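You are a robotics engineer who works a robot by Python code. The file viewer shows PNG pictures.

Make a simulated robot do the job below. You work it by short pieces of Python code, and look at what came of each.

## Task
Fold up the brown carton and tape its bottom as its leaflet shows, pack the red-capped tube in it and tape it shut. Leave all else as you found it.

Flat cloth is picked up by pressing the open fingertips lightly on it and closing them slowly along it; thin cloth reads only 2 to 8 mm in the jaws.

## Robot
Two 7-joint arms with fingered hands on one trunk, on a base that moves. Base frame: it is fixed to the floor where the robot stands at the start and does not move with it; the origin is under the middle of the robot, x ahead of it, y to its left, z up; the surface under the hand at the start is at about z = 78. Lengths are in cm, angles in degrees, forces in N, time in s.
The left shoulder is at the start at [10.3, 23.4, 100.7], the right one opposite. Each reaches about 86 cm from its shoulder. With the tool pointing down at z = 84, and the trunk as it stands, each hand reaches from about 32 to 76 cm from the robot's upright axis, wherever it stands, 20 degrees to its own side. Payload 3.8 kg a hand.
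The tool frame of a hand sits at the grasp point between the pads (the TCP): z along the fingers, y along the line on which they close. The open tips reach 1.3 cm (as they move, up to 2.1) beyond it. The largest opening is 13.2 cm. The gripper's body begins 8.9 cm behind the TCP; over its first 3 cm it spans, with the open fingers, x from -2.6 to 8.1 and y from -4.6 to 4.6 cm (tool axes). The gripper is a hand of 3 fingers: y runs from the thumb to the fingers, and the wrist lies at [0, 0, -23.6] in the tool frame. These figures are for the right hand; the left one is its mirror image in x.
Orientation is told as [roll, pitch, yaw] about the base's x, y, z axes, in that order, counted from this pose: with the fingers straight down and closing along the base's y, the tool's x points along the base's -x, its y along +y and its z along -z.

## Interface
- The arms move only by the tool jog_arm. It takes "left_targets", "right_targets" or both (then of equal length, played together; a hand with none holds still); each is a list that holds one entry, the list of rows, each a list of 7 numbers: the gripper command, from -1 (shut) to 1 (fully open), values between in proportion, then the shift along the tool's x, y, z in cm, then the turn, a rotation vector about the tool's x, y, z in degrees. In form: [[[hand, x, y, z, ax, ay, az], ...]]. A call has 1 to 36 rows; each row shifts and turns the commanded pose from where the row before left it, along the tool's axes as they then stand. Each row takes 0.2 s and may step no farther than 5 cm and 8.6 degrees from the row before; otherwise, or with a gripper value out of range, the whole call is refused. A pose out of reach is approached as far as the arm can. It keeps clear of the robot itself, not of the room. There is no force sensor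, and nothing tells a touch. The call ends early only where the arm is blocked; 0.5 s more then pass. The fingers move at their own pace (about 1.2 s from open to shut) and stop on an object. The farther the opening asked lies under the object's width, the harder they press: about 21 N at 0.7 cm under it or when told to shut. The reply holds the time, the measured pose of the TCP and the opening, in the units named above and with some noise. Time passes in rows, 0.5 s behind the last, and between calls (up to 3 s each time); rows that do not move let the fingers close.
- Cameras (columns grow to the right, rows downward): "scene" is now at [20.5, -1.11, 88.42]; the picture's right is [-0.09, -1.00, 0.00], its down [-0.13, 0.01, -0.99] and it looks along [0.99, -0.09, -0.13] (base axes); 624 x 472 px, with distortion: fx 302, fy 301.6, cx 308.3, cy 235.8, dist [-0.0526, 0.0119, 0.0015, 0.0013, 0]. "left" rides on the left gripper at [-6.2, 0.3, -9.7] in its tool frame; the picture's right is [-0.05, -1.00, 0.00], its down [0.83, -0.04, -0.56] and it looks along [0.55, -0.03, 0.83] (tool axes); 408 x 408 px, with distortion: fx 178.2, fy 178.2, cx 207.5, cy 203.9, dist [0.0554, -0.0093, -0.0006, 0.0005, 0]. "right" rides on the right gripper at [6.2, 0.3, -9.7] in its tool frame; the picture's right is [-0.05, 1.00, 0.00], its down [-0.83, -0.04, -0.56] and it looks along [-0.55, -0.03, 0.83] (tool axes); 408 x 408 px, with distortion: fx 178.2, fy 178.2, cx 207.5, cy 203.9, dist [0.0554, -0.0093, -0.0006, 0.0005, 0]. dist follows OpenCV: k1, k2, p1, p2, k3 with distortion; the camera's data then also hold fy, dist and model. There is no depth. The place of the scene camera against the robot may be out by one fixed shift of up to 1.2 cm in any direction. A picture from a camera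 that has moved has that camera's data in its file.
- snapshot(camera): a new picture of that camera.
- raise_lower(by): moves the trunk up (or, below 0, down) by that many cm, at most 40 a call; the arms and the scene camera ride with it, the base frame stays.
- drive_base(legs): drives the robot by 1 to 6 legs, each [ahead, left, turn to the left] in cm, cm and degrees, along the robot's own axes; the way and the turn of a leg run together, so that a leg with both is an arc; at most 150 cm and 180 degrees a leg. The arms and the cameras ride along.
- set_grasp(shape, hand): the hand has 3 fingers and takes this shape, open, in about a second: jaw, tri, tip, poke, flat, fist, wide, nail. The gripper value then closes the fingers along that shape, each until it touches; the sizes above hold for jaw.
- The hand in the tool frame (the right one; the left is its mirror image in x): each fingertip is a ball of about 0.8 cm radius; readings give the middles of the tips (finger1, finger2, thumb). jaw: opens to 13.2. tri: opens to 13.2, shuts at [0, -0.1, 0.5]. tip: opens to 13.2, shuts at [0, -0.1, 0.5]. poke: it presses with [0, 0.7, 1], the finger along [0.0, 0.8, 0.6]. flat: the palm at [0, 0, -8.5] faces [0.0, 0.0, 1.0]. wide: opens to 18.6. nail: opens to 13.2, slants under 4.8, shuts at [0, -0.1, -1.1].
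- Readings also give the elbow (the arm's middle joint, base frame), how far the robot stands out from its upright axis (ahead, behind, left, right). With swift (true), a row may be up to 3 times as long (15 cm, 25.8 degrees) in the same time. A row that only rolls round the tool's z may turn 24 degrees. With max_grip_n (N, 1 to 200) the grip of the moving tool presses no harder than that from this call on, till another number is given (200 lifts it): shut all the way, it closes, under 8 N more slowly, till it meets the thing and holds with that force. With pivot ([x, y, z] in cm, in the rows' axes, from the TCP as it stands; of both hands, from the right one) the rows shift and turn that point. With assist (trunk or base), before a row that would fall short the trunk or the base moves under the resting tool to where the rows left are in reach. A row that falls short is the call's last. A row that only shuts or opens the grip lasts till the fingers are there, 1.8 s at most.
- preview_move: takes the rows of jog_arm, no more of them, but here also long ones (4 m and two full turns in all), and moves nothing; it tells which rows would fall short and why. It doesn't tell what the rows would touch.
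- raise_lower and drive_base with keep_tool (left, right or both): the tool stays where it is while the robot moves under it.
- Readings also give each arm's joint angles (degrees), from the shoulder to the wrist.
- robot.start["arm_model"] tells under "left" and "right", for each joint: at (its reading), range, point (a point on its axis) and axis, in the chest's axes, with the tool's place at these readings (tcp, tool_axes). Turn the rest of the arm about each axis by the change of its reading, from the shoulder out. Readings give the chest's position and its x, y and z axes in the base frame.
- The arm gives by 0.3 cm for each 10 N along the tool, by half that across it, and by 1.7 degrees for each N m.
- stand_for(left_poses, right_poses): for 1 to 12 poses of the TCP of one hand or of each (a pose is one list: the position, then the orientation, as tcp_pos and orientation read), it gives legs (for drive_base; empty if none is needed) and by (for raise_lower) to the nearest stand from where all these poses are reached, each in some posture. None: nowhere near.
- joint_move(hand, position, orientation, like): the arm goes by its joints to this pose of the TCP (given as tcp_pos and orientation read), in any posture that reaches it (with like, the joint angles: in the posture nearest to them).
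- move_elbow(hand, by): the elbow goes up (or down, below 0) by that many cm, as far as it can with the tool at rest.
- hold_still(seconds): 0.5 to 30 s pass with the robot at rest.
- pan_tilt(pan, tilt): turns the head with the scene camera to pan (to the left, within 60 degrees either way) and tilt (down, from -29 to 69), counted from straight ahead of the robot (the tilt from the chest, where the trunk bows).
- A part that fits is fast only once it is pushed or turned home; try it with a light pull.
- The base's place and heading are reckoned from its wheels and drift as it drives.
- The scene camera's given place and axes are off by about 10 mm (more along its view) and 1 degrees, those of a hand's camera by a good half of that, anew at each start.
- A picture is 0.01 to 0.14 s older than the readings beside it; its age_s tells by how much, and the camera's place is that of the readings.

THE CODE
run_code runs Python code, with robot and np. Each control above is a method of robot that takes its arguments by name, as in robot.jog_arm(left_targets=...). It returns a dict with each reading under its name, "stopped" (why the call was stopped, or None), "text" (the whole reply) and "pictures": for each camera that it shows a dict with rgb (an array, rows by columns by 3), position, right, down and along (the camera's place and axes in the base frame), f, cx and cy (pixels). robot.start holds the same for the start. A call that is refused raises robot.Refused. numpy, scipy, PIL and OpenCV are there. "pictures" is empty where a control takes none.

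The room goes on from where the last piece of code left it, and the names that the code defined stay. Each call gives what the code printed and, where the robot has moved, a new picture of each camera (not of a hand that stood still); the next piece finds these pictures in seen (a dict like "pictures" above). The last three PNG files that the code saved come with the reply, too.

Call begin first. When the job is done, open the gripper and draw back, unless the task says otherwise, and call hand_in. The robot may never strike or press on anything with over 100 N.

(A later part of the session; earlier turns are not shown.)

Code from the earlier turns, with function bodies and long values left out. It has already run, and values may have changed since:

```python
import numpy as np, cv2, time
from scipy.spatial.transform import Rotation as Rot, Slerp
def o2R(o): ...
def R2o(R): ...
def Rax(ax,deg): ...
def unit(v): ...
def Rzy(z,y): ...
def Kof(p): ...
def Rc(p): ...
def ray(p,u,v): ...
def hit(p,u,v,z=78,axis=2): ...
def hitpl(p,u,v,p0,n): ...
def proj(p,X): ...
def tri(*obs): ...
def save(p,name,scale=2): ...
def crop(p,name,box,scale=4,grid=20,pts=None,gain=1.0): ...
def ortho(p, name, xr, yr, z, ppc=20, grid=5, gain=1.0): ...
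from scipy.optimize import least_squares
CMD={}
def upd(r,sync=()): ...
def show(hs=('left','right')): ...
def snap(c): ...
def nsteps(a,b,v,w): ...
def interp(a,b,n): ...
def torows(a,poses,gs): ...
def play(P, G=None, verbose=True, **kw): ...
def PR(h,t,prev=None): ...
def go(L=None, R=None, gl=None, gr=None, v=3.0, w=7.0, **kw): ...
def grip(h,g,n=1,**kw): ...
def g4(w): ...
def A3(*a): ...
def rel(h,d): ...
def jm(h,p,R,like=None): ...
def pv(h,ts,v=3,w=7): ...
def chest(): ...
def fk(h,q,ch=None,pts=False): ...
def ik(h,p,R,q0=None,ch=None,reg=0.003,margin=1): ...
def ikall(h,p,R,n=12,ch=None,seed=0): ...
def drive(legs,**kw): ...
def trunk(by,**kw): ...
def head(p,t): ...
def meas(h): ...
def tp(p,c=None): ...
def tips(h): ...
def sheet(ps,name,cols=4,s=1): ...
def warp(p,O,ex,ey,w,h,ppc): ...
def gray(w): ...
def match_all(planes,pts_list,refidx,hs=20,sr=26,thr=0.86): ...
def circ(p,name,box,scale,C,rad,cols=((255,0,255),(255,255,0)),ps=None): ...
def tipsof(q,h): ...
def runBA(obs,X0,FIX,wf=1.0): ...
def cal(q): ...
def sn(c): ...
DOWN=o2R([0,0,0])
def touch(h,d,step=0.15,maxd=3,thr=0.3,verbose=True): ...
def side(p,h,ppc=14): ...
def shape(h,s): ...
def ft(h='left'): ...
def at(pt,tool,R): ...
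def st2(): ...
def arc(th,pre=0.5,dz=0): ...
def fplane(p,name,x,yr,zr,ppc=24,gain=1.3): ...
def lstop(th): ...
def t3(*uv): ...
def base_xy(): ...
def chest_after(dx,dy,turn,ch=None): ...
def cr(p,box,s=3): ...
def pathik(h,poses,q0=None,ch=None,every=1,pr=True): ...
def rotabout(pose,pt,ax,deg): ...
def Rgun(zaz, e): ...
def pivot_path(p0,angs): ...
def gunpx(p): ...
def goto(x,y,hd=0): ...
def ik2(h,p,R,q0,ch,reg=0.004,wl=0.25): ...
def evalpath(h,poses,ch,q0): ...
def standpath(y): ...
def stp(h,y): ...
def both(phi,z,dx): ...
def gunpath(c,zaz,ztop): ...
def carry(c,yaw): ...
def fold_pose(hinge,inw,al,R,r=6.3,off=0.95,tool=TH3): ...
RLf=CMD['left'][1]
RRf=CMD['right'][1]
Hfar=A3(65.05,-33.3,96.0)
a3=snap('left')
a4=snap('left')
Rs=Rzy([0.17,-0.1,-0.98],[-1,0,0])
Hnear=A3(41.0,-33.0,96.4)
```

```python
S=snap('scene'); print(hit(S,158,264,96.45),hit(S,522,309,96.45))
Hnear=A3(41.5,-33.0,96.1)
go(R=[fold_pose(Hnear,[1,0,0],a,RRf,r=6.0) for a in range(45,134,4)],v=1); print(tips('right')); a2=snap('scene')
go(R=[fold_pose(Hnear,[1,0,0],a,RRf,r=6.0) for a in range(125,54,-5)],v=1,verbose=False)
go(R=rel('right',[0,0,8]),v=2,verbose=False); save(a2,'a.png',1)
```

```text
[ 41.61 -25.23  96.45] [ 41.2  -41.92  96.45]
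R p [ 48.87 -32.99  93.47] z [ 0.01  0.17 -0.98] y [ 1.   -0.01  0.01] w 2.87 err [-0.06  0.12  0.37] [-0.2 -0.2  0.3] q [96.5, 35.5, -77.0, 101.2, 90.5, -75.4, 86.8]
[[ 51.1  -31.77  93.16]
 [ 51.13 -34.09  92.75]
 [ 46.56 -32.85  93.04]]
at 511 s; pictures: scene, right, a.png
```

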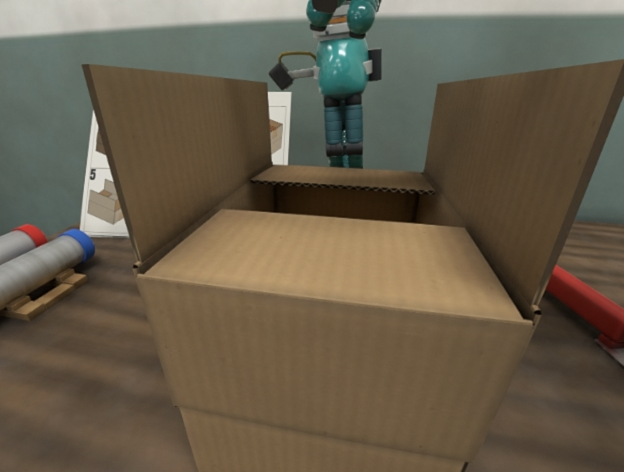

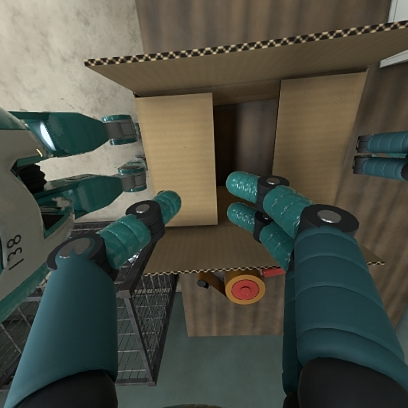

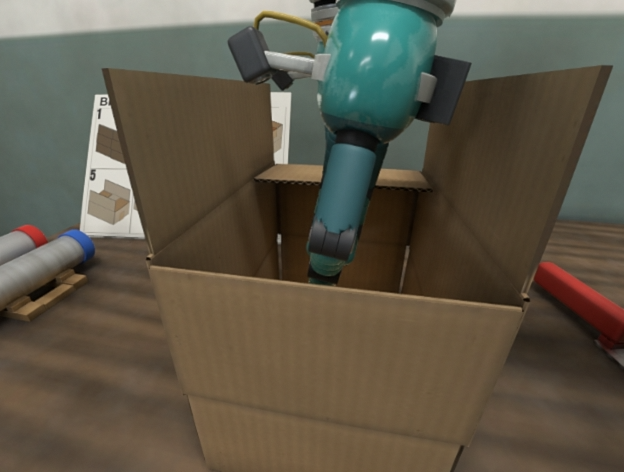

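```python
S=snap('scene'); Rp=snap('right')
print('NL',tri((S,83,64.5),(Rp,84.5,63)),'NR',tri((S,623,60),(Rp,143,274.5)),'FR',tri((S,437,84),(Rp,384.5,264)), 'FL',hit(S,267,83,-24.6,1))
RLm=o2R([0,0,180]); RLt=Rax([1,0,0],-40)@RLm; RRt=Rax([1,0,0],40)@DOWN
go(L=[rel('left',[1,0,8]),(A3(68,-25,111),Rzy([0.15,-0.1,-1],[-1,-0.3,0])),(A3(55,-13,108),Rax([1,0,0],-20)@RLm)],
   R=[rel('right',[0,0,2]),(A3(48,-45,111),o2R([0,0,-60])),(A3(53,-53,108),o2R([20,0,0]))],gr=g4(0.6))
```

```text
NL (array([ 41.01, -24.51, 105.21]), [0.07, 0.07]) NR (array([ 41.11, -42.05, 105.3 ]), [0.05, 0.05]) FR (array([ 64.43, -41.64, 105.32]), [0.13, 0.13]) FL [ 63.38 -24.6  105.18]
L p [ 54.4  -12.98 108.25] z [ 0.01 -0.34 -0.94] y [ 0.   -0.94  0.34] w 0.54 err [-0.6   0.02  0.25] [-0.1 -0.4  0.4] q [90.3, 79.0, -60.8, 97.7, 116.4, -86.5, -48.2]
R p [ 52.77 -53.01 108.35] z [ 0.01  0.34 -0.94] y [-0.01  0.94  0.34] w 0.67 err [-0.23 -0.01  0.35] [ 0.  -0.5  0.2] q [85.7, 68.2, -49.2, 104.7, 108.9, -89.5, -31.2]
at 515 s; pictures: scene, right, left
```

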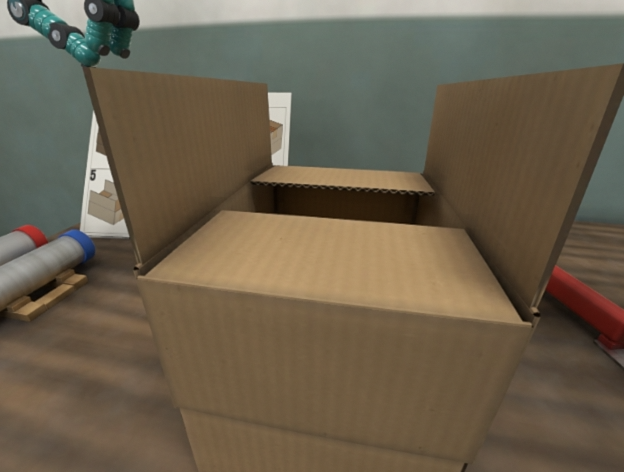

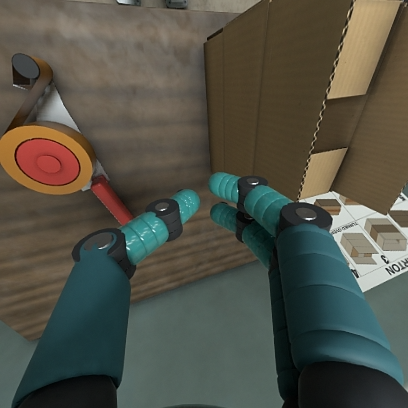

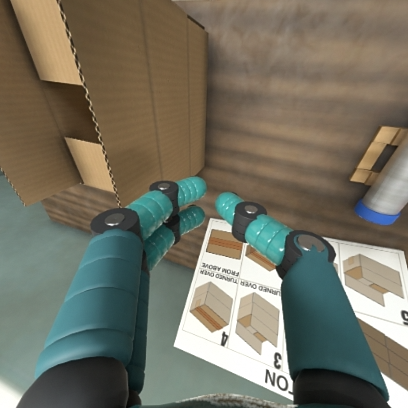

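```python
TH06=A3(0,-1.15,0.38)
def lfold(hinge,inw,al,R):
    a=np.radians(al); n=np.array([-np.cos(a),np.sin(a)]); u=np.array([np.sin(a),np.cos(a)])
    d=max(r+0.15-np.dot(p,n) for p,r in[((0,0),.85),((1.78,1.3),.95),((2.46,3.37),1.0)])
    rho=3.6+0.9*max(al,0)/90; q=rho*u+d*n
    return at(np.array(hinge,float)+np.array(inw)*q[0]+A3(0,0,q[1]),TH06,R)
HLf=A3(53.1,-24.4,96.75); HRf=A3(52.9,-41.9,96.75)
def lf(als): return dict(L=[lfold(HLf,[0,-1,0],a,RLt) for a in als],R=[lfold(HRf,[0,1,0],a,RRt) for a in als])
go(**lf([-20]),v=2,verbose=False)
go(**lf(range(-10,51,5)),v=1)
```

```text
L p [ 52.84 -27.1  101.81] z [ 0.01 -0.64 -0.77] y [ 0.   -0.77  0.64] w 0.6 err [-0.26  0.28  0.44] [ 0.1 -0.3  0.5] q [79.0, 70.6, -60.4, 108.0, 116.9, -59.7, -41.7]
R p [ 52.61 -39.05 101.82] z [ 0.    0.64 -0.77] y [-0.    0.77  0.64] w 0.74 err [-0.29 -0.13  0.45] [-0.4 -0.2  0.1] q [75.5, 54.7, -50.5, 107.1, 101.3, -66.2, -26.2]
at 520 s; pictures: scene, right, left
```

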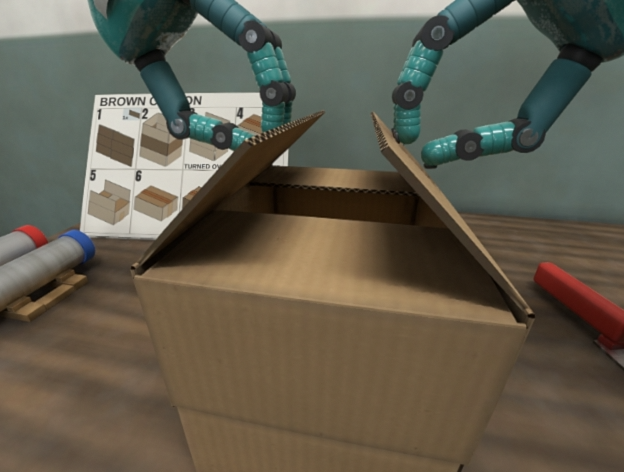

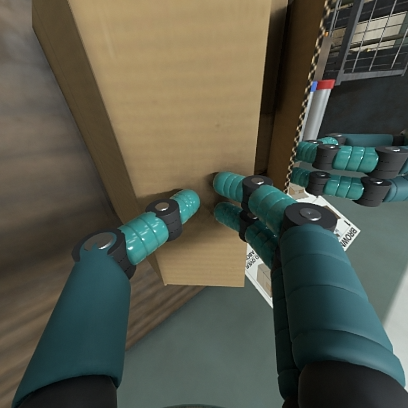

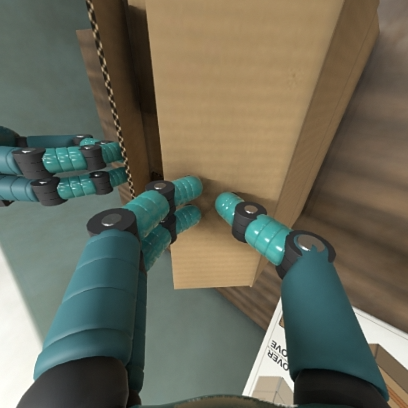

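```python
head(10,32)
ims=[]
for als in (range(55,81,5),[84,87],[90],[93]):
    go(**lf(als),v=1,verbose=False); st2(); ims.append(snap('scene'))
sheet(ims,'a.png',2)
```

```text
l thumb [ 52.69 -28.26  99.24] err [-0.33  0.27  0.57] [ 0.  -0.4  0.4] 0.63  r thumb [ 52.65 -37.69  99.13] err [-0.28 -0.05  0.52] [-0.3 -0.4  0.1] 0.38
  l thumb [ 52.79 -28.59  98.56] err [-0.33  0.11  0.6 ] [-0.1 -0.3  0.3] 0.57  r thumb [ 52.59 -37.49  98.65] err [-0.29  0.06  0.61] [-0.2 -0.4  0.1] 0.56
  l thumb [ 52.76 -28.55  98.3 ] err [-0.36  0.24  0.57] [-0.1 -0.3  0.3] 0.56  r thumb [ 52.57 -37.48  98.36] err [-0.3  -0.02  0.55] [-0.2 -0.4  0.1] 0.56
  l thumb [ 52.75 -28.65  97.97] err [-0.37  0.21  0.48] [-0.1 -0.3  0.3] 0.53  r thumb [ 52.73 -37.45  98.17] err [-0.15 -0.06  0.6 ] [-0.2 -0.4  0.1] 0.55
at 526 s; pictures: scene, right, left, a.png
```

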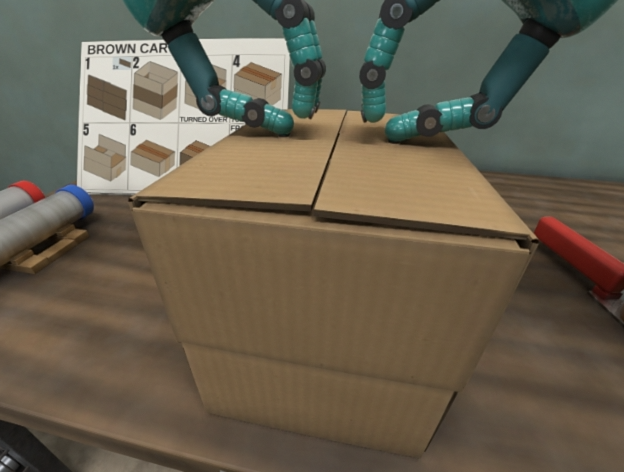

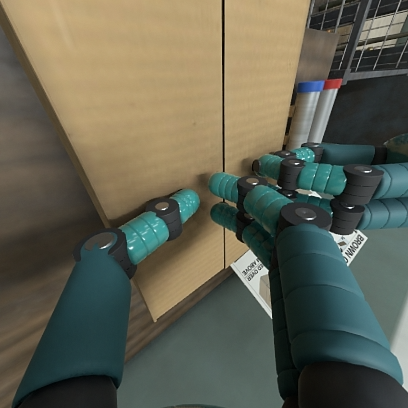

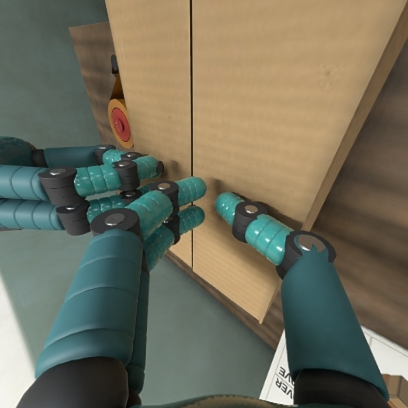

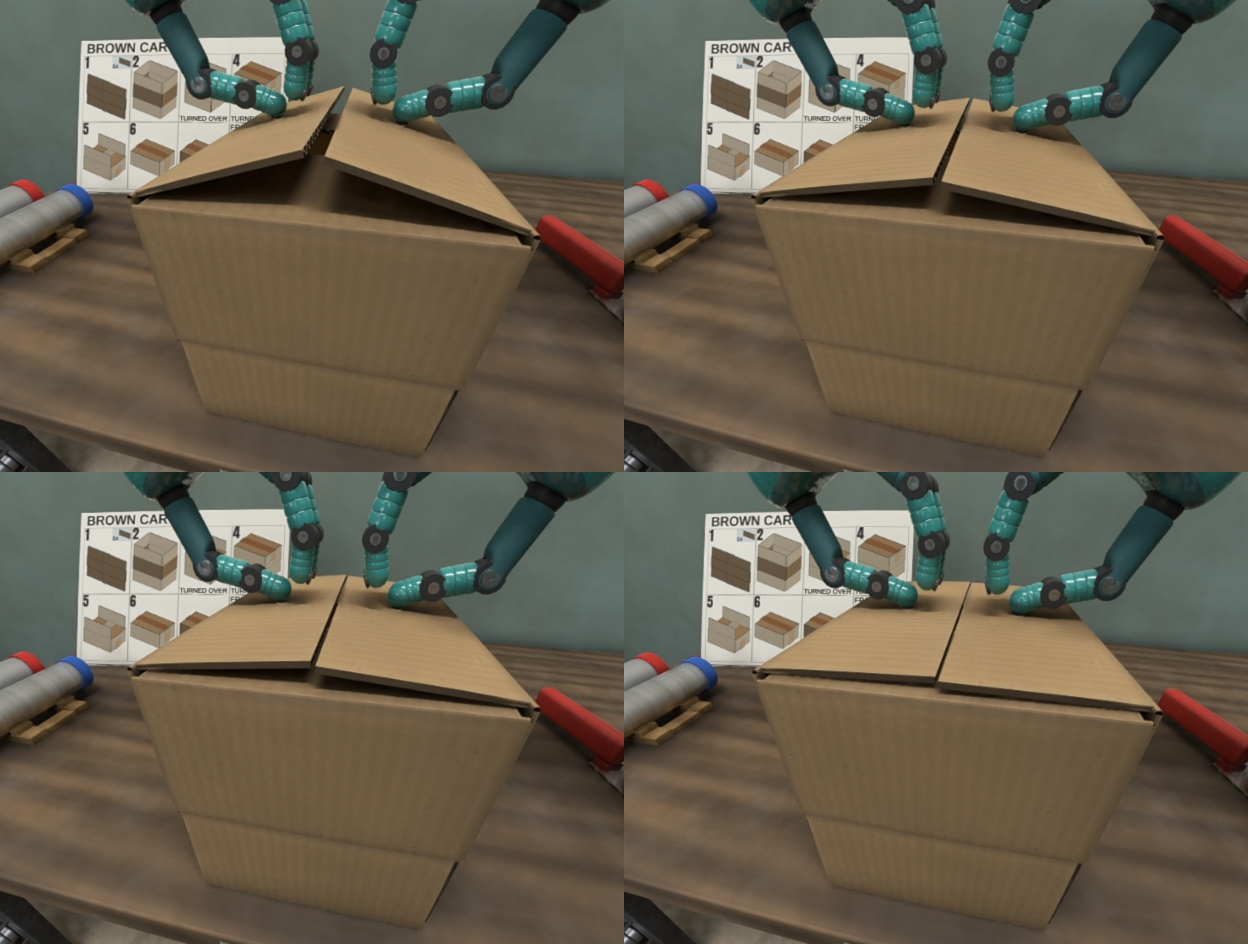

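```python
go(L=rel('left',[0,0,-0.15]),R=rel('right',[0,0,-0.3]),verbose=False); st2()
upd(robot.hold_still(seconds=15))
S=snap('scene'); Lp=snap('left'); Rp=snap('right')
crop(S,'a.png',(110,90,560,300),3.4,grid=10,gain=1.2)
ortho(Rp,'b.png',(38,68),(-46,-20),97.0,ppc=32,grid=2)
go(**lf(range(88,39,-6)),v=1,verbose=False); upd(robot.hold_still(seconds=1))
```

```text
l thumb [ 52.67 -28.74  97.91] err [-0.45  0.12  0.57] [-0.1 -0.3  0.3] 0.66  r thumb [ 52.81 -37.4   97.76] err [-0.09  0.04  0.49] [-0.2 -0.4  0.1] 0.65
at 545 s; pictures: scene, right, left, a.png, b.png
```

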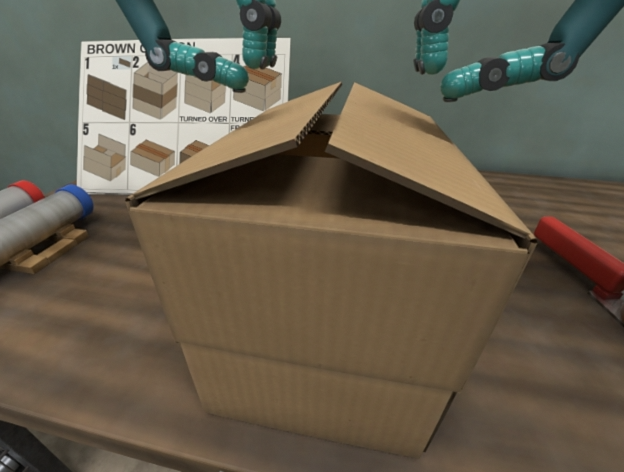

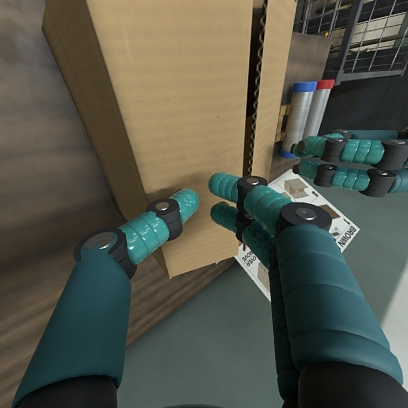

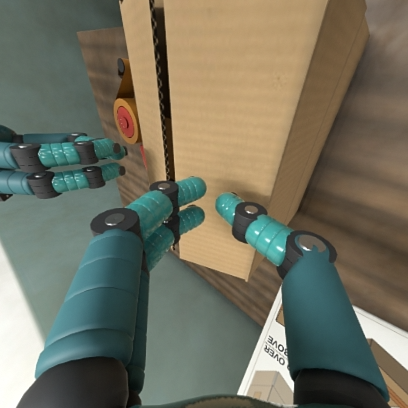

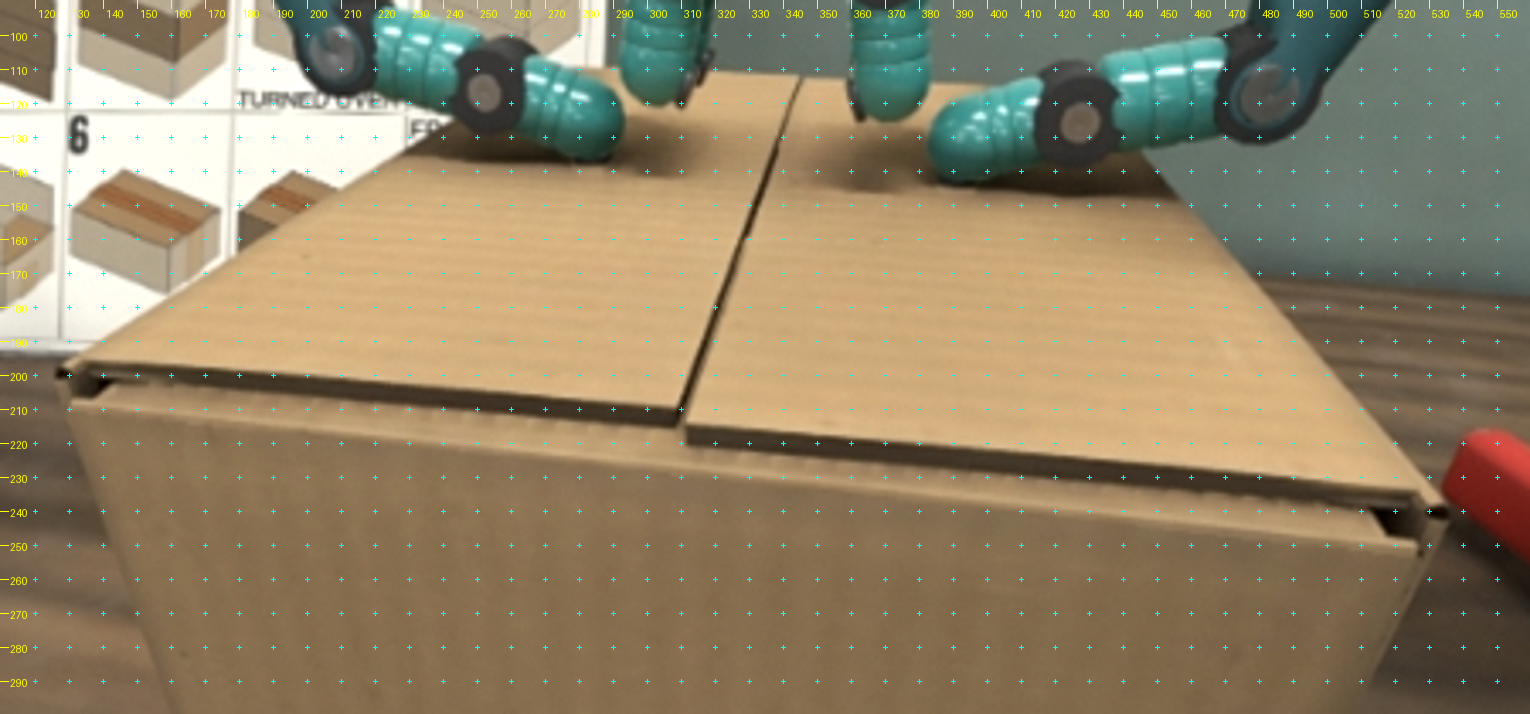

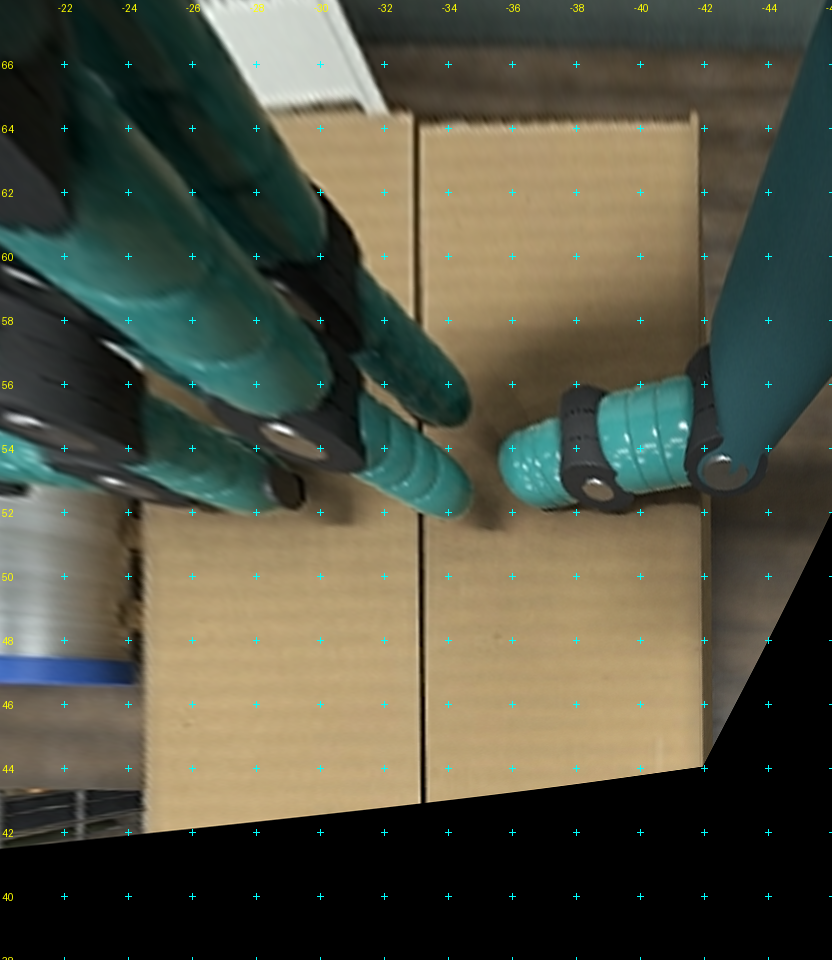

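```python
go(L=[rel('left',[0,3,4]),(A3(48,-12,108),Rax([1,0,0],-15)@RLm)],R=[rel('right',[0,-4,3]),(A3(55,-58,102),o2R([10,0,0]))],verbose=False)
grip('right',g4(8),verbose=False)
T=[(A3(58,-64,97),o2R([0,0,-80])),(A3(62,-66,90),o2R([0,0,-163]))]
pv('right',T); go(R=T); head(-35,35)
upd(robot.hold_still(seconds=0.5)); N2=snap('right'); ortho(N2,'b.png',(42,76),(-78,-58),82.35,ppc=30,grid=2,gain=1.3)
```

```text
every row is in reach
right fingertips at the last pose, as now bent (base frame): [[56.6, -76.6, 89.7], [54.2, -77.1, 89.8], [53.6, -67.3, 89.9]]
R p [ 61.97 -66.02  90.3 ] z [ 0.01 -0.   -1.  ] y [ 0.29 -0.96  0.  ] w 7.81 err [-0.03 -0.02  0.3 ] [-0.  -0.5 -0.1] q [78.4, 61.8, -65.4, 83.1, 86.6, -86.0, 111.1]
at 555 s; pictures: scene, right, left, b.png
```

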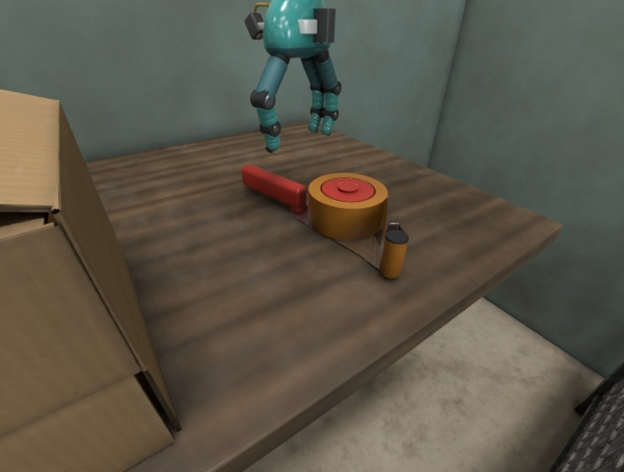

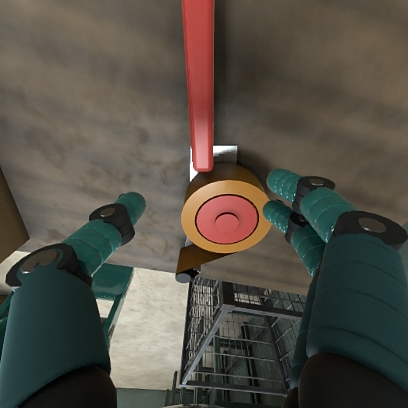

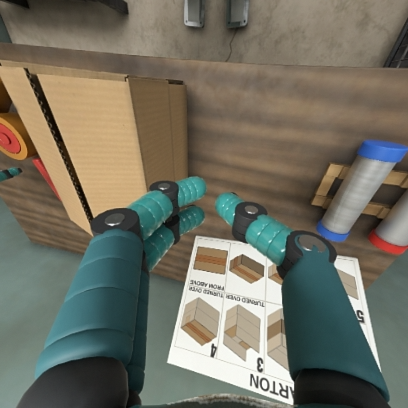

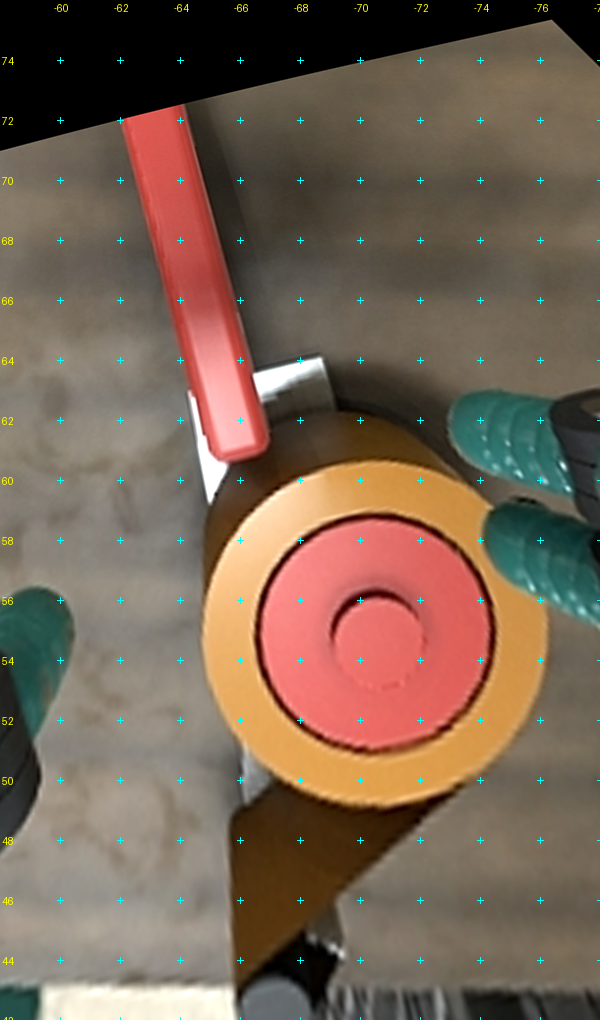

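```python
def gox(h,t,v=1.5,n=2,w=5):
    # reach t with the measured pose (free air): compensate the servo offset
    go(**{h[0].upper():t},v=v,w=w,verbose=False)
    for i in range(n):
        p,R=meas(h); e=t[0]-p; er=Rot.from_matrix(t[1]@R.T).as_rotvec()
        if np.linalg.norm(e)<0.12 and np.degrees(np.linalg.norm(er))<0.3: break
        go(**{h[0].upper():(CMD[h][0]+e,Rot.from_rotvec(er).as_matrix()@CMD[h][1])},verbose=False)
    show([h])
grip('right',g4(4.5),verbose=False)
park=(A3(62.75,-65.5,81.27),o2R([0,0,-165.8]))
go(R=(park[0]+A3(0,0,5),park[1]),verbose=False); gox('right',park)
grip('right',-1,verbose=False); upd(robot.hold_still(seconds=1)); ft('right'); Pg0=snap('right')
PP=pivot_path(CMD['right'],range(0,70,3))
p,R=PP[20]
UPP=[(p+A3(0,0,2),PP[22][1]),(p+A3(0,0,6),PP[22][1]),(A3(57,-71,102),Rgun(55,100)),(A3(60,-60,118),Rgun(75,90))]
pv('right',PP[1:21]+UPP)
```

```text
R p [ 62.69 -65.55  81.34] z [ 0. -0. -1.] y [ 0.25 -0.97  0.  ] w 4.47 err [-0.07 -0.04  0.49] [-0.2 -0.5  0.3] q [72.6, 54.9, -68.8, 75.0, 82.0, -77.6, 111.0]
562.4 1.69 [[1.18, 1.59, 0.52], [-1.16, 1.61, 0.46], [-0.02, -1.72, 0.54]]
every row is in reach
right fingertips at the last pose, as now bent (base frame): [[54.7, -66.0, 119.5], [54.7, -66.0, 117.1], [51.6, -64.9, 118.3]]
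at 562 s; pictures: scene, right
```

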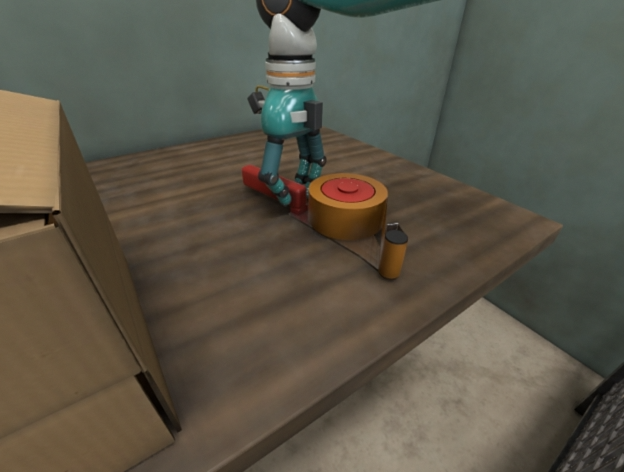

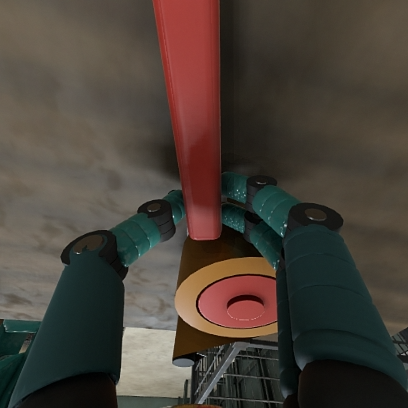

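```python
off=CMD['right'][0]-meas('right')[0]; print(off)
PP=[(p+off,R) for p,R in pivot_path((meas('right')[0],CMD['right'][1]),range(0,70,3))]
p,R=PP[20]
UPP=[(p+A3(0,0,2),PP[22][1]),(p+A3(0,0,6),PP[22][1]),(A3(57,-71,102),Rgun(55,100))]
ims=[Pg0]
play({'right':PP[1:12]},verbose=False); ims.append(snap('right'))
play({'right':PP[12:21]},verbose=False); ims.append(snap('right'))
go(R=UPP,v=1,w=3); ft('right'); upd(robot.hold_still(seconds=1)); ims.append(snap('right')); sheet(ims,'a.png',4)
```

```text
[ 0.07  0.02 -0.46]
R p [ 56.89 -70.88 102.3 ] z [0.57 0.82 0.  ] y [ 0.81 -0.56 -0.17] w 1.66 err [-0.11  0.12  0.3 ] [-0.1 -0.3  0.1] q [8.7, 57.3, 9.5, 95.1, 141.2, -53.3, 20.0]
571.5 1.66 [[1.19, 1.55, 0.47], [-1.16, 1.61, 0.46], [-0.02, -1.72, 0.54]]
at 572 s; pictures: scene, right, a.png
```

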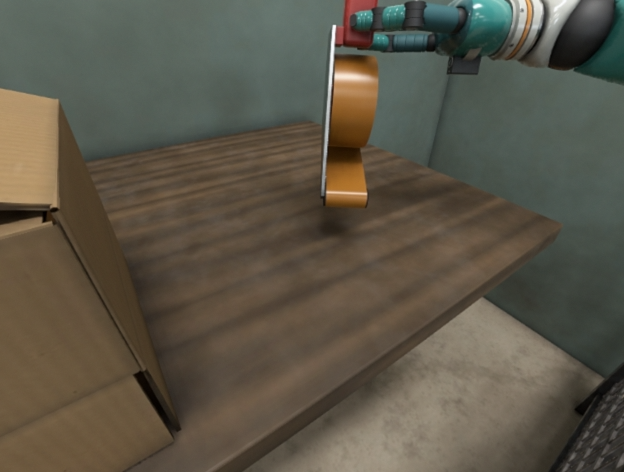

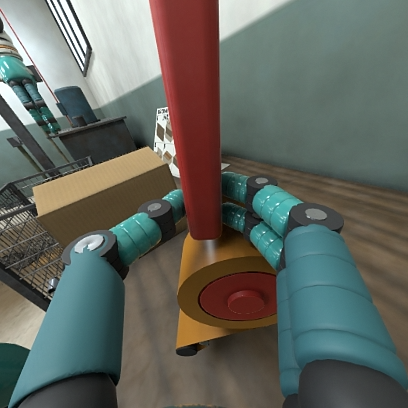

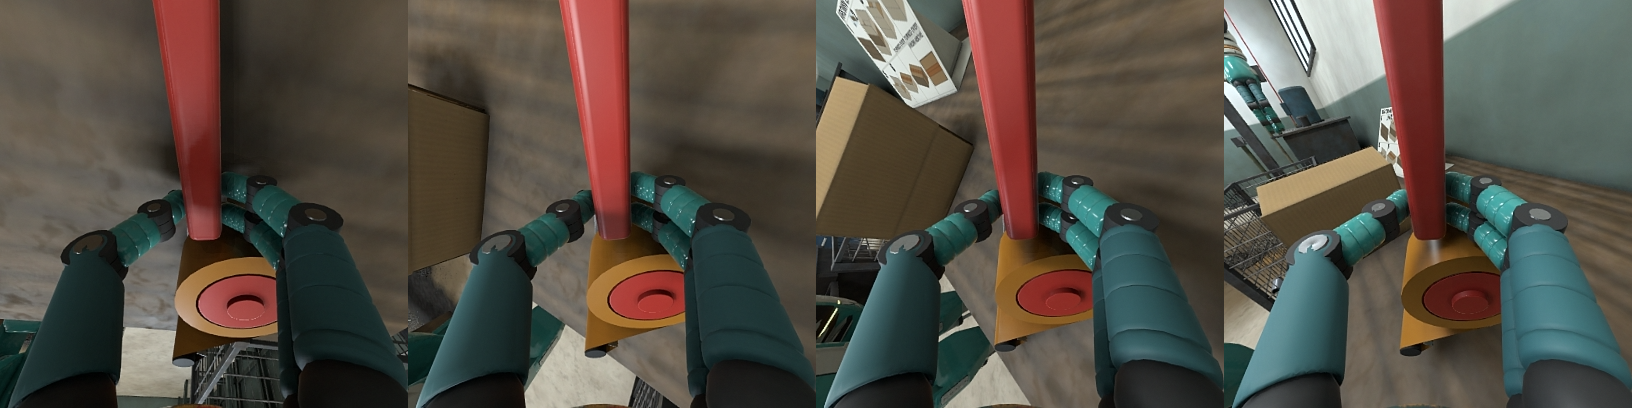

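```python
from scipy.ndimage import map_coordinates
G2T0=np.array([[-1,0,0],[0,1,0],[0,0,-1.]])  # gun (h,t,a) -> tool
GRIP_G=A3(-18.85,3.0,-0.05); GRIP_T=A3(0,-0.07,0.45)
def gun_T(x):  # x: rotvec(3, tool axes, about the grip), shift(3) -> (origin, R) in tool
    R=Rot.from_rotvec(x[:3]).as_matrix()@G2T0; return GRIP_T+x[3:6]-R@GRIP_G,R
def gun_W(p,x):
    o,R=gun_T(x); P,Rt=p['R']; return P+Rt@o,Rt@R
def circ3(c,r,a0,a1,n):
    t=np.radians(np.linspace(a0,a1,n)); return np.c_[c[0]+r*np.cos(t),c[1]+r*np.sin(t),np.full(n,c[2])],np.c_[np.cos(t),np.sin(t),np.zeros(n)]
HUBC=A3(-10.63,5.94,2.42)
def gun_edges():
    E=[]
    P,N=circ3(HUBC,3.5,-200,20,26); E.append((P,N,'red'))
    hs=np.linspace(-17.5,-26.5,10)
    E.append((np.c_[hs,np.full(10,1.98),np.full(10,1.15)],np.tile([0,-1,0.],(10,1)),'red'))
    E.append((np.c_[hs,np.full(10,4.02),np.full(10,1.15)],np.tile([0,1,0.],(10,1)),'red'))
    P,N=circ3(HUBC,5.2,-45,5,7); E.append((P,N,'tape0'))
    return E
def camT(p):
    P,R=p['R']; q=dict(p); q['position']=R.T@(p['position']-P); M=Rc(p)@R; q['right'],q['down'],q['along']=M; return q
CT=camT(Pg0)
def gun_fit(p,x0=None,iters=(12,6,3),name=None):
    a=cv2.GaussianBlur(p['rgb'].astype('f4'),(0,0),0.7)+4; red=np.log(a[...,0]/a[...,1])
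    x=np.zeros(6) if x0 is None else x0.copy(); E=gun_edges()[:3]
    Pm=np.vstack([e[0] for e in E]); Nm=np.vstack([e[1] for e in E])
    def pr(x,Q): o,R=gun_T(x); return proj(CT,o+Q@R.T)
    for sr in iters:
        u=pr(x,Pm); Tm=np.cross([0,0,1.],Nm); tg=pr(x,Pm+0.1*Tm)-u; n=np.c_[tg[:,1],-tg[:,0]]; n/=np.linalg.norm(n,axis=1)[:,None]
        n*=np.sign(((pr(x,Pm+0.1*Nm)-u)*n).sum(1))[:,None]
        s=np.arange(-sr,sr+.01,0.25); Q=u[:,None]+s[None,:,None]*n[:,None]
        v=map_coordinates(red,[Q[...,1],Q[...,0]],order=1,mode='nearest'); g=-(v[:,4:]-v[:,:-4]); k=g.argmax(1); w=(g.max(1)>0.05)*1.0
        tgt=u+(s[2:-2][k])[:,None]*n
        f=lambda x:np.r_[w*((pr(x,Pm)-tgt)*n).sum(1)/0.7,x[:3]/0.3,x[3:]/0.25]
        x=least_squares(f,x,loss='soft_l1').x
    res=np.abs(f(x)[:len(Pm)]*0.7)
    if name:
        o,R=gun_W(p,x); C=np.vstack([Pm,circ3(A3(0,0,2.55),1.2,0,360,16)[0],circ3(HUBC+A3(0,0,.5),1.35,0,360,16)[0]])
        crop(p,name,(110,0,320,400),3,grid=0,pts=o+C@R.T,gain=1.3)
    return x,float(np.median(res))
for nm,p in (('a.png',Pg0),('b.png',ims[-1])):
    x,r=gun_fit(p,name=nm); print(np.degrees(x[:3]),x[3:],r,gun_T(x)[0],gun_W(p,x)[0])
```

```text
[-0.56 -0.6   1.64] [ 1.17 -0.08 -0.56] 0.43547543109164405 [-17.58  -3.69  -0.33] [ 44.74 -66.36  81.56]
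[0.32 2.04 1.08] [ 1.01 -0.08 -0.47] 0.5059979634225099 [-17.77  -3.51   0.59] [ 51.95 -66.68  85.39]
at 572 s; pictures: a.png, b.png
```

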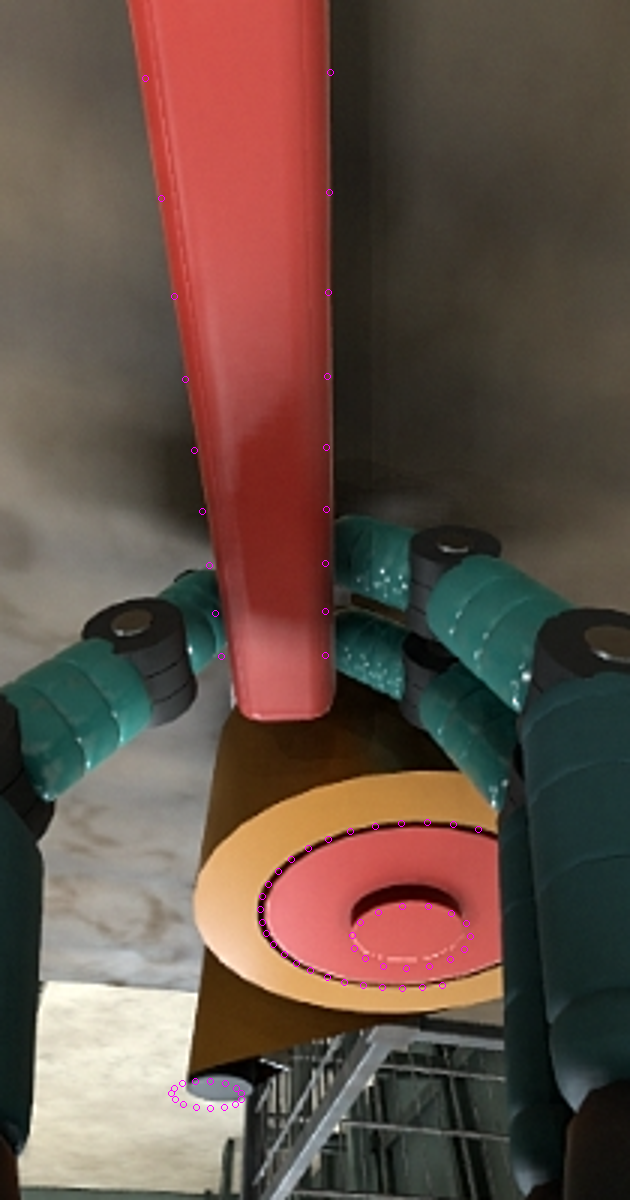

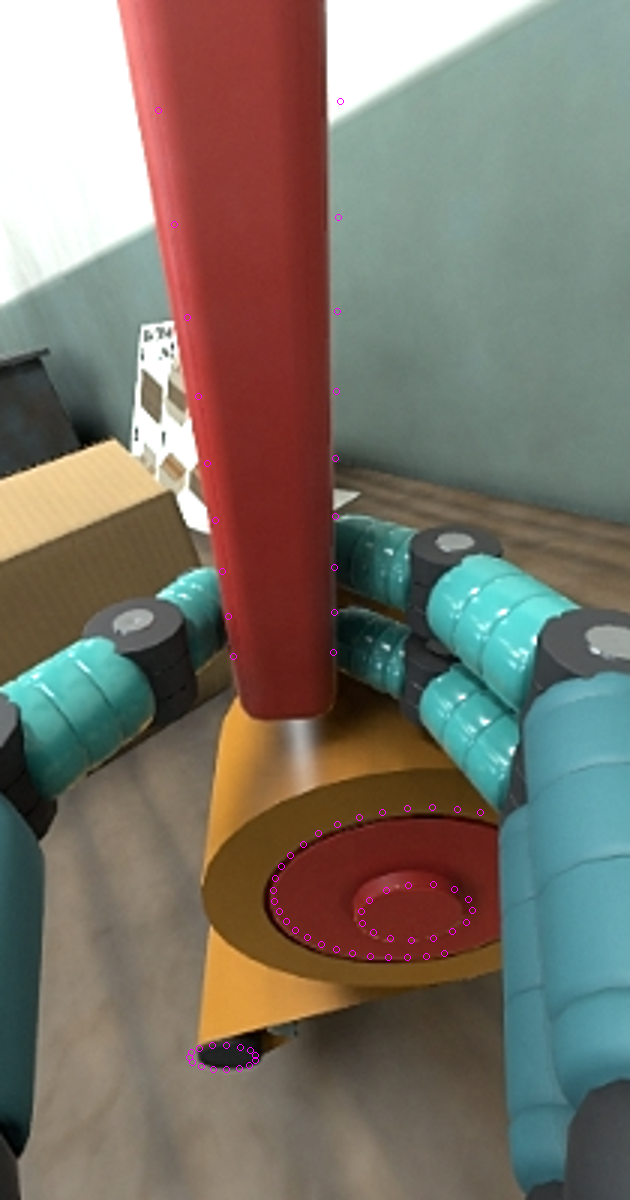

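```python
def ring_pts(p,c,rx,ry,angs):
    a=cv2.GaussianBlur(p['rgb'].astype('f4'),(0,0),0.6).sum(2); out=[]
    for t in np.radians(angs):
        s=np.linspace(0.85,1.15,61); U=c[0]+rx*np.cos(t)*s; V=c[1]+ry*np.sin(t)*s
        v=map_coordinates(a,[V,U],order=1); k=v.argmin(); out.append((U[k],V[k]))
    return np.array(out)
def fitcirc(P):
    A=np.c_[2*P[:,:2],np.ones(len(P))]; s=np.linalg.lstsq(A,(P[:,:2]**2).sum(1),rcond=None)[0]; r=np.sqrt(s[2]+s[0]**2+s[1]**2)
    return s[:2],r,np.std(np.linalg.norm(P[:,:2]-s[:2],axis=1))
u=ring_pts(Pg0,(245,301),48.5,27,np.arange(60,300,10))
P,R=Pg0['R']
for z in (83.1,83.3,83.5):
    c,r,sd=fitcirc(np.array([hit(Pg0,*x,z) for x in u])); print(z,c,r,sd,R.T@(np.r_[c,z]-P))
print('roller',R.T@(hit(Pg0,183,362.5,83.5)-P), 'N2',hit(N2,183,278,83.5),hit(Pg0,183,362.5,83.5))
u2=ring_pts(N2,(227,221),32,25.5,np.arange(0,360,10))
for z in (83.1,83.3,83.5): print(z,fitcirc(np.array([hit(N2,*x,z) for x in u2])))
print('handle',[ (R.T@(hit(Pg0,*x,82.1)-P)) for x in [(153,0),(219.5,0),(187,200),(221,200),(205,239.5)]])
```

```text
83.1 [ 54.88 -70.38] 3.8972762822336335 0.019299027862799936 [-8.76  2.75 -1.81]
83.3 [ 55.24 -70.23] 3.7978813605069948 0.018806831460771573 [-8.38  2.69 -2.01]
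83.5 [ 55.59 -70.08] 3.6984864387793257 0.01831463505874439 [-8.    2.64 -2.21]
roller [-19.13  -3.53  -2.27] N2 [ 43.82 -67.02  83.5 ] [ 43.28 -66.89  83.5 ]
83.1 (array([ 55.45, -70.26]), np.float64(3.7466486380674096), np.float64(0.030964716705225277))
83.3 (array([ 55.6 , -70.19]), np.float64(3.702601008294653), np.float64(0.030600678731767354))
83.5 (array([ 55.74, -70.13]), np.float64(3.6585533785212125), np.float64(0.03023664075830867))
handle [array([ 8.54, -1.11, -0.76]), array([ 8.43,  1.08, -0.76]), array([ 0.79, -0.94, -0.79]), array([ 0.69,  1.04, -0.78]), array([-2.41, -0.09, -0.8 ])]
at 572 s; pictures: none, as the robot has not moved
```

```python
def redmask(p):
    h=cv2.cvtColor(cv2.GaussianBlur(p['rgb'],(0,0),0.6).astype('f4')/255,cv2.COLOR_RGB2HSV)
    hue=(h[...,0]+180)%360-180
    return np.clip((20-np.abs(hue))/10,0,1)*np.clip((h[...,1]-0.10)/0.12,0,1)
def feats(p):
    m=redmask(p); F={}
    for v in (10,50,90,130,165,225):
        row=m[v]; c=int(np.median(np.where(row[120:300]>0.5)[0]))+120; l=c; r=c
        while row[l-1]>0.5 or row[l-2]>0.5 or row[l-3]>.5: l-=1
        while row[r+1]>0.5 or row[r+2]>0.5 or row[r+3]>.5: r+=1
        F[v]=(l-0.5-row[l-1]+(1-row[l]),r+0.5+row[r+1]-(1-row[r]))
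    mm=(m>0.5).astype('u1'); mm[:248]=0; mm=cv2.morphologyEx(mm,cv2.MORPH_CLOSE,np.ones((5,5)))
    cs,_=cv2.findContours(mm,cv2.RETR_EXTERNAL,cv2.CHAIN_APPROX_NONE); c=max(cs,key=cv2.contourArea)[:,0]
    c=c[c[:,0]<268][::4].astype(float)
    return F,c
GT=A3(0,0,0.45); ROLEND=A3(-18.6,-3.3,-2.36); ROLC=ROLEND+A3(0,0,2.6)
F0,c0=feats(Pg0); Q=np.array([hit(CT,*x,-2.31) for x in c0]); HC,HR,sd=fitcirc(Q); print(HC,HR,sd)
HE=np.array([[hit(CT,F0[v][k],v,-0.9) for v in F0] for k in(0,1)]); HL_=[np.polyfit(e[:,0],e[:,1],1) for e in HE]; print(HL_,HE[:,:,1])
def gx(x,Q): return GT+x[3:6]+(np.array(Q)-GT)@Rot.from_rotvec(x[:3]).as_matrix().T
def gun_fit(p,name=None):
    F,c=feats(p); o=CT['position']
    Dh=np.array([[ray(CT,F[v][k],v)[1] for v in F] for k in(0,1)]); Dc=np.array([ray(CT,*u)[1] for u in c])
    def f(x):
        M=Rot.from_rotvec(x[:3]).as_matrix(); og=GT+M.T@(o-GT-x[3:6]); r=[]
        for k in(0,1):
            d=Dh[k]@M; Q=og+d*((-0.9-og[2])/d[:,2:]); r.append((Q[:,1]-np.polyval(HL_[k],Q[:,0]))/0.04)
        d=Dc@M; Q=og+d*((-2.31-og[2])/d[:,2:]); r.append((np.linalg.norm(Q[:,:2]-HC,axis=1)-HR)/0.12)
        return np.r_[np.concatenate(r),x[:3]/A3(0.08,0.3,0.3),x[3:]/0.15]
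    s=least_squares(f,np.zeros(6),loss='soft_l1'); x=s.x
    if name:
        C=np.vstack([circ3(ROLEND,1.2,0,360,16)[0],circ3(np.r_[HC,-2.31],HR,0,360,24)[0]]); P,R=p['R']
        crop(p,name,(110,200,320,400),4,grid=0,pts=P+gx(x,C)@R.T,gain=1.3)
    return x,float(np.median(np.abs(s.fun)))
def gun_state(p=None,name=None,pr=True):
    p=p or snap('right'); x,r=gun_fit(p,name); P,R=p['R']; rc=gx(x,ROLC); ax=R@Rot.from_rotvec(x[:3]).as_matrix()[:,2]
    if pr: print('gun rot',np.degrees(x[:3]).round(1),'sh',x[3:],'res %.2f'%r,'roller',P+R@rc,'axis',ax)
    return x,P+R@rc,ax,p
gun_state(Pg0); x,rc,ax,p=gun_state(name='a.png')
S=snap('scene'); crop(S,'b.png',(300,120,400,230),8,grid=0,pts=[rc+ax*2.6,rc-ax*2.6,rc-A3(0,0,1.2)+ax*2.6,rc-A3(0,0,1.2)-ax*2.6])
```

```text
[-7.76  2.54] 3.5900435128206225 0.036154115621117075
[array([ 0.01, -1.2 ]), array([0.  , 1.04])] [[-1.14 -1.15 -1.17 -1.16 -1.14 -1.23]
 [ 1.07  1.09  1.06  1.06  1.03  1.04]]
gun rot [0.1 0.  0. ] sh [ 0.01 -0.   -0.01] res 0.22 roller [ 43.86 -66.99  81.  ] axis [ 0. -0. -1.]
gun rot [ 1.6  2.7 -0.6] sh [-0.28 -0.02  0.18] res 0.26 roller [ 52.46 -66.28  84.21] axis [0.56 0.83 0.05]
at 572 s; pictures: a.png, b.png
```

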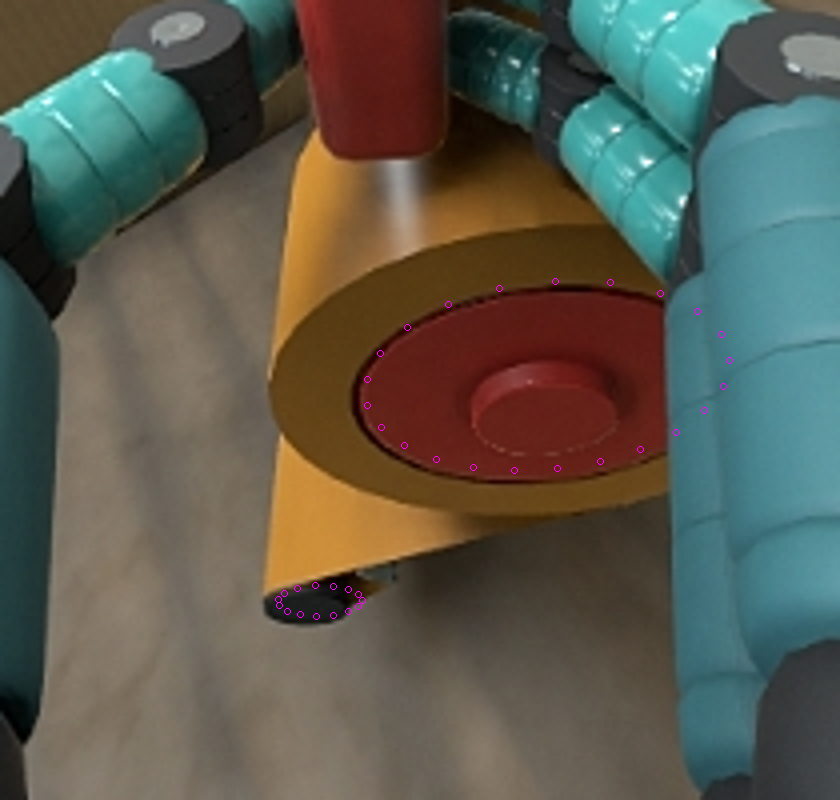

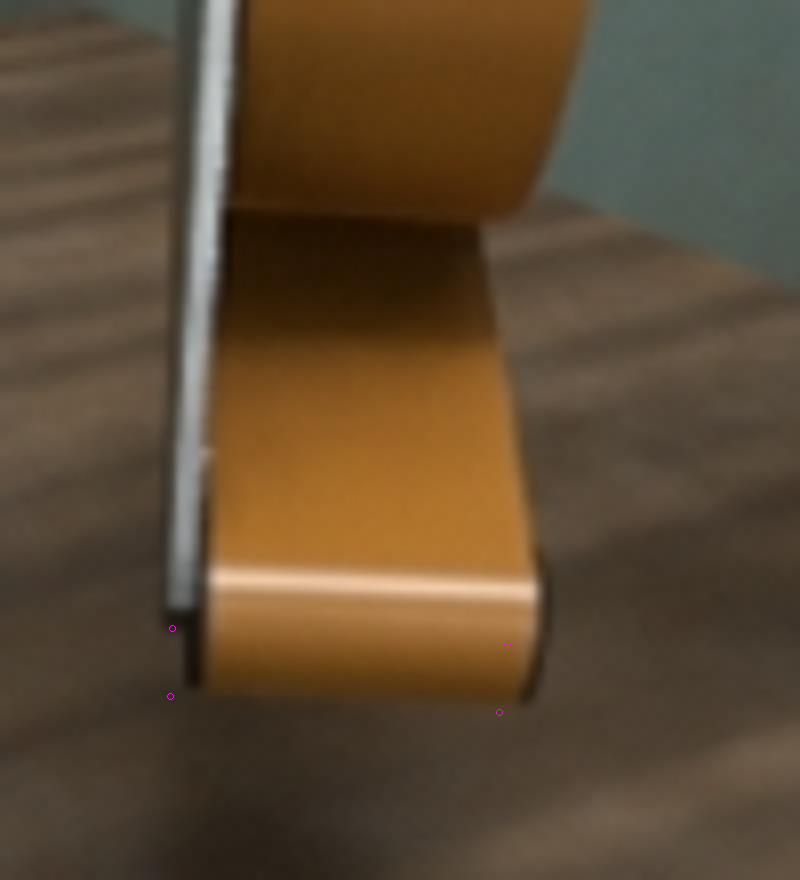

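```python
import inspect
show()
```

```text
L p [ 47.47 -11.79 108.11] z [ 0.   -0.25 -0.97] y [ 0.01 -0.97  0.25] w 0.66 err [-0.53  0.21  0.11] [0.3 0.1 0.4] q [90.5, 88.3, -59.9, 113.9, 117.1, -86.6, -40.6]
R p [ 56.92 -70.89 102.31] z [0.57 0.82 0.  ] y [ 0.81 -0.57 -0.17] w 1.66 err [-0.08  0.11  0.31] [-0.1 -0.2 -0. ] q [8.7, 57.3, 9.4, 95.1, 141.3, -53.3, 20.0]
at 572 s; pictures: none, as the robot has not moved
```

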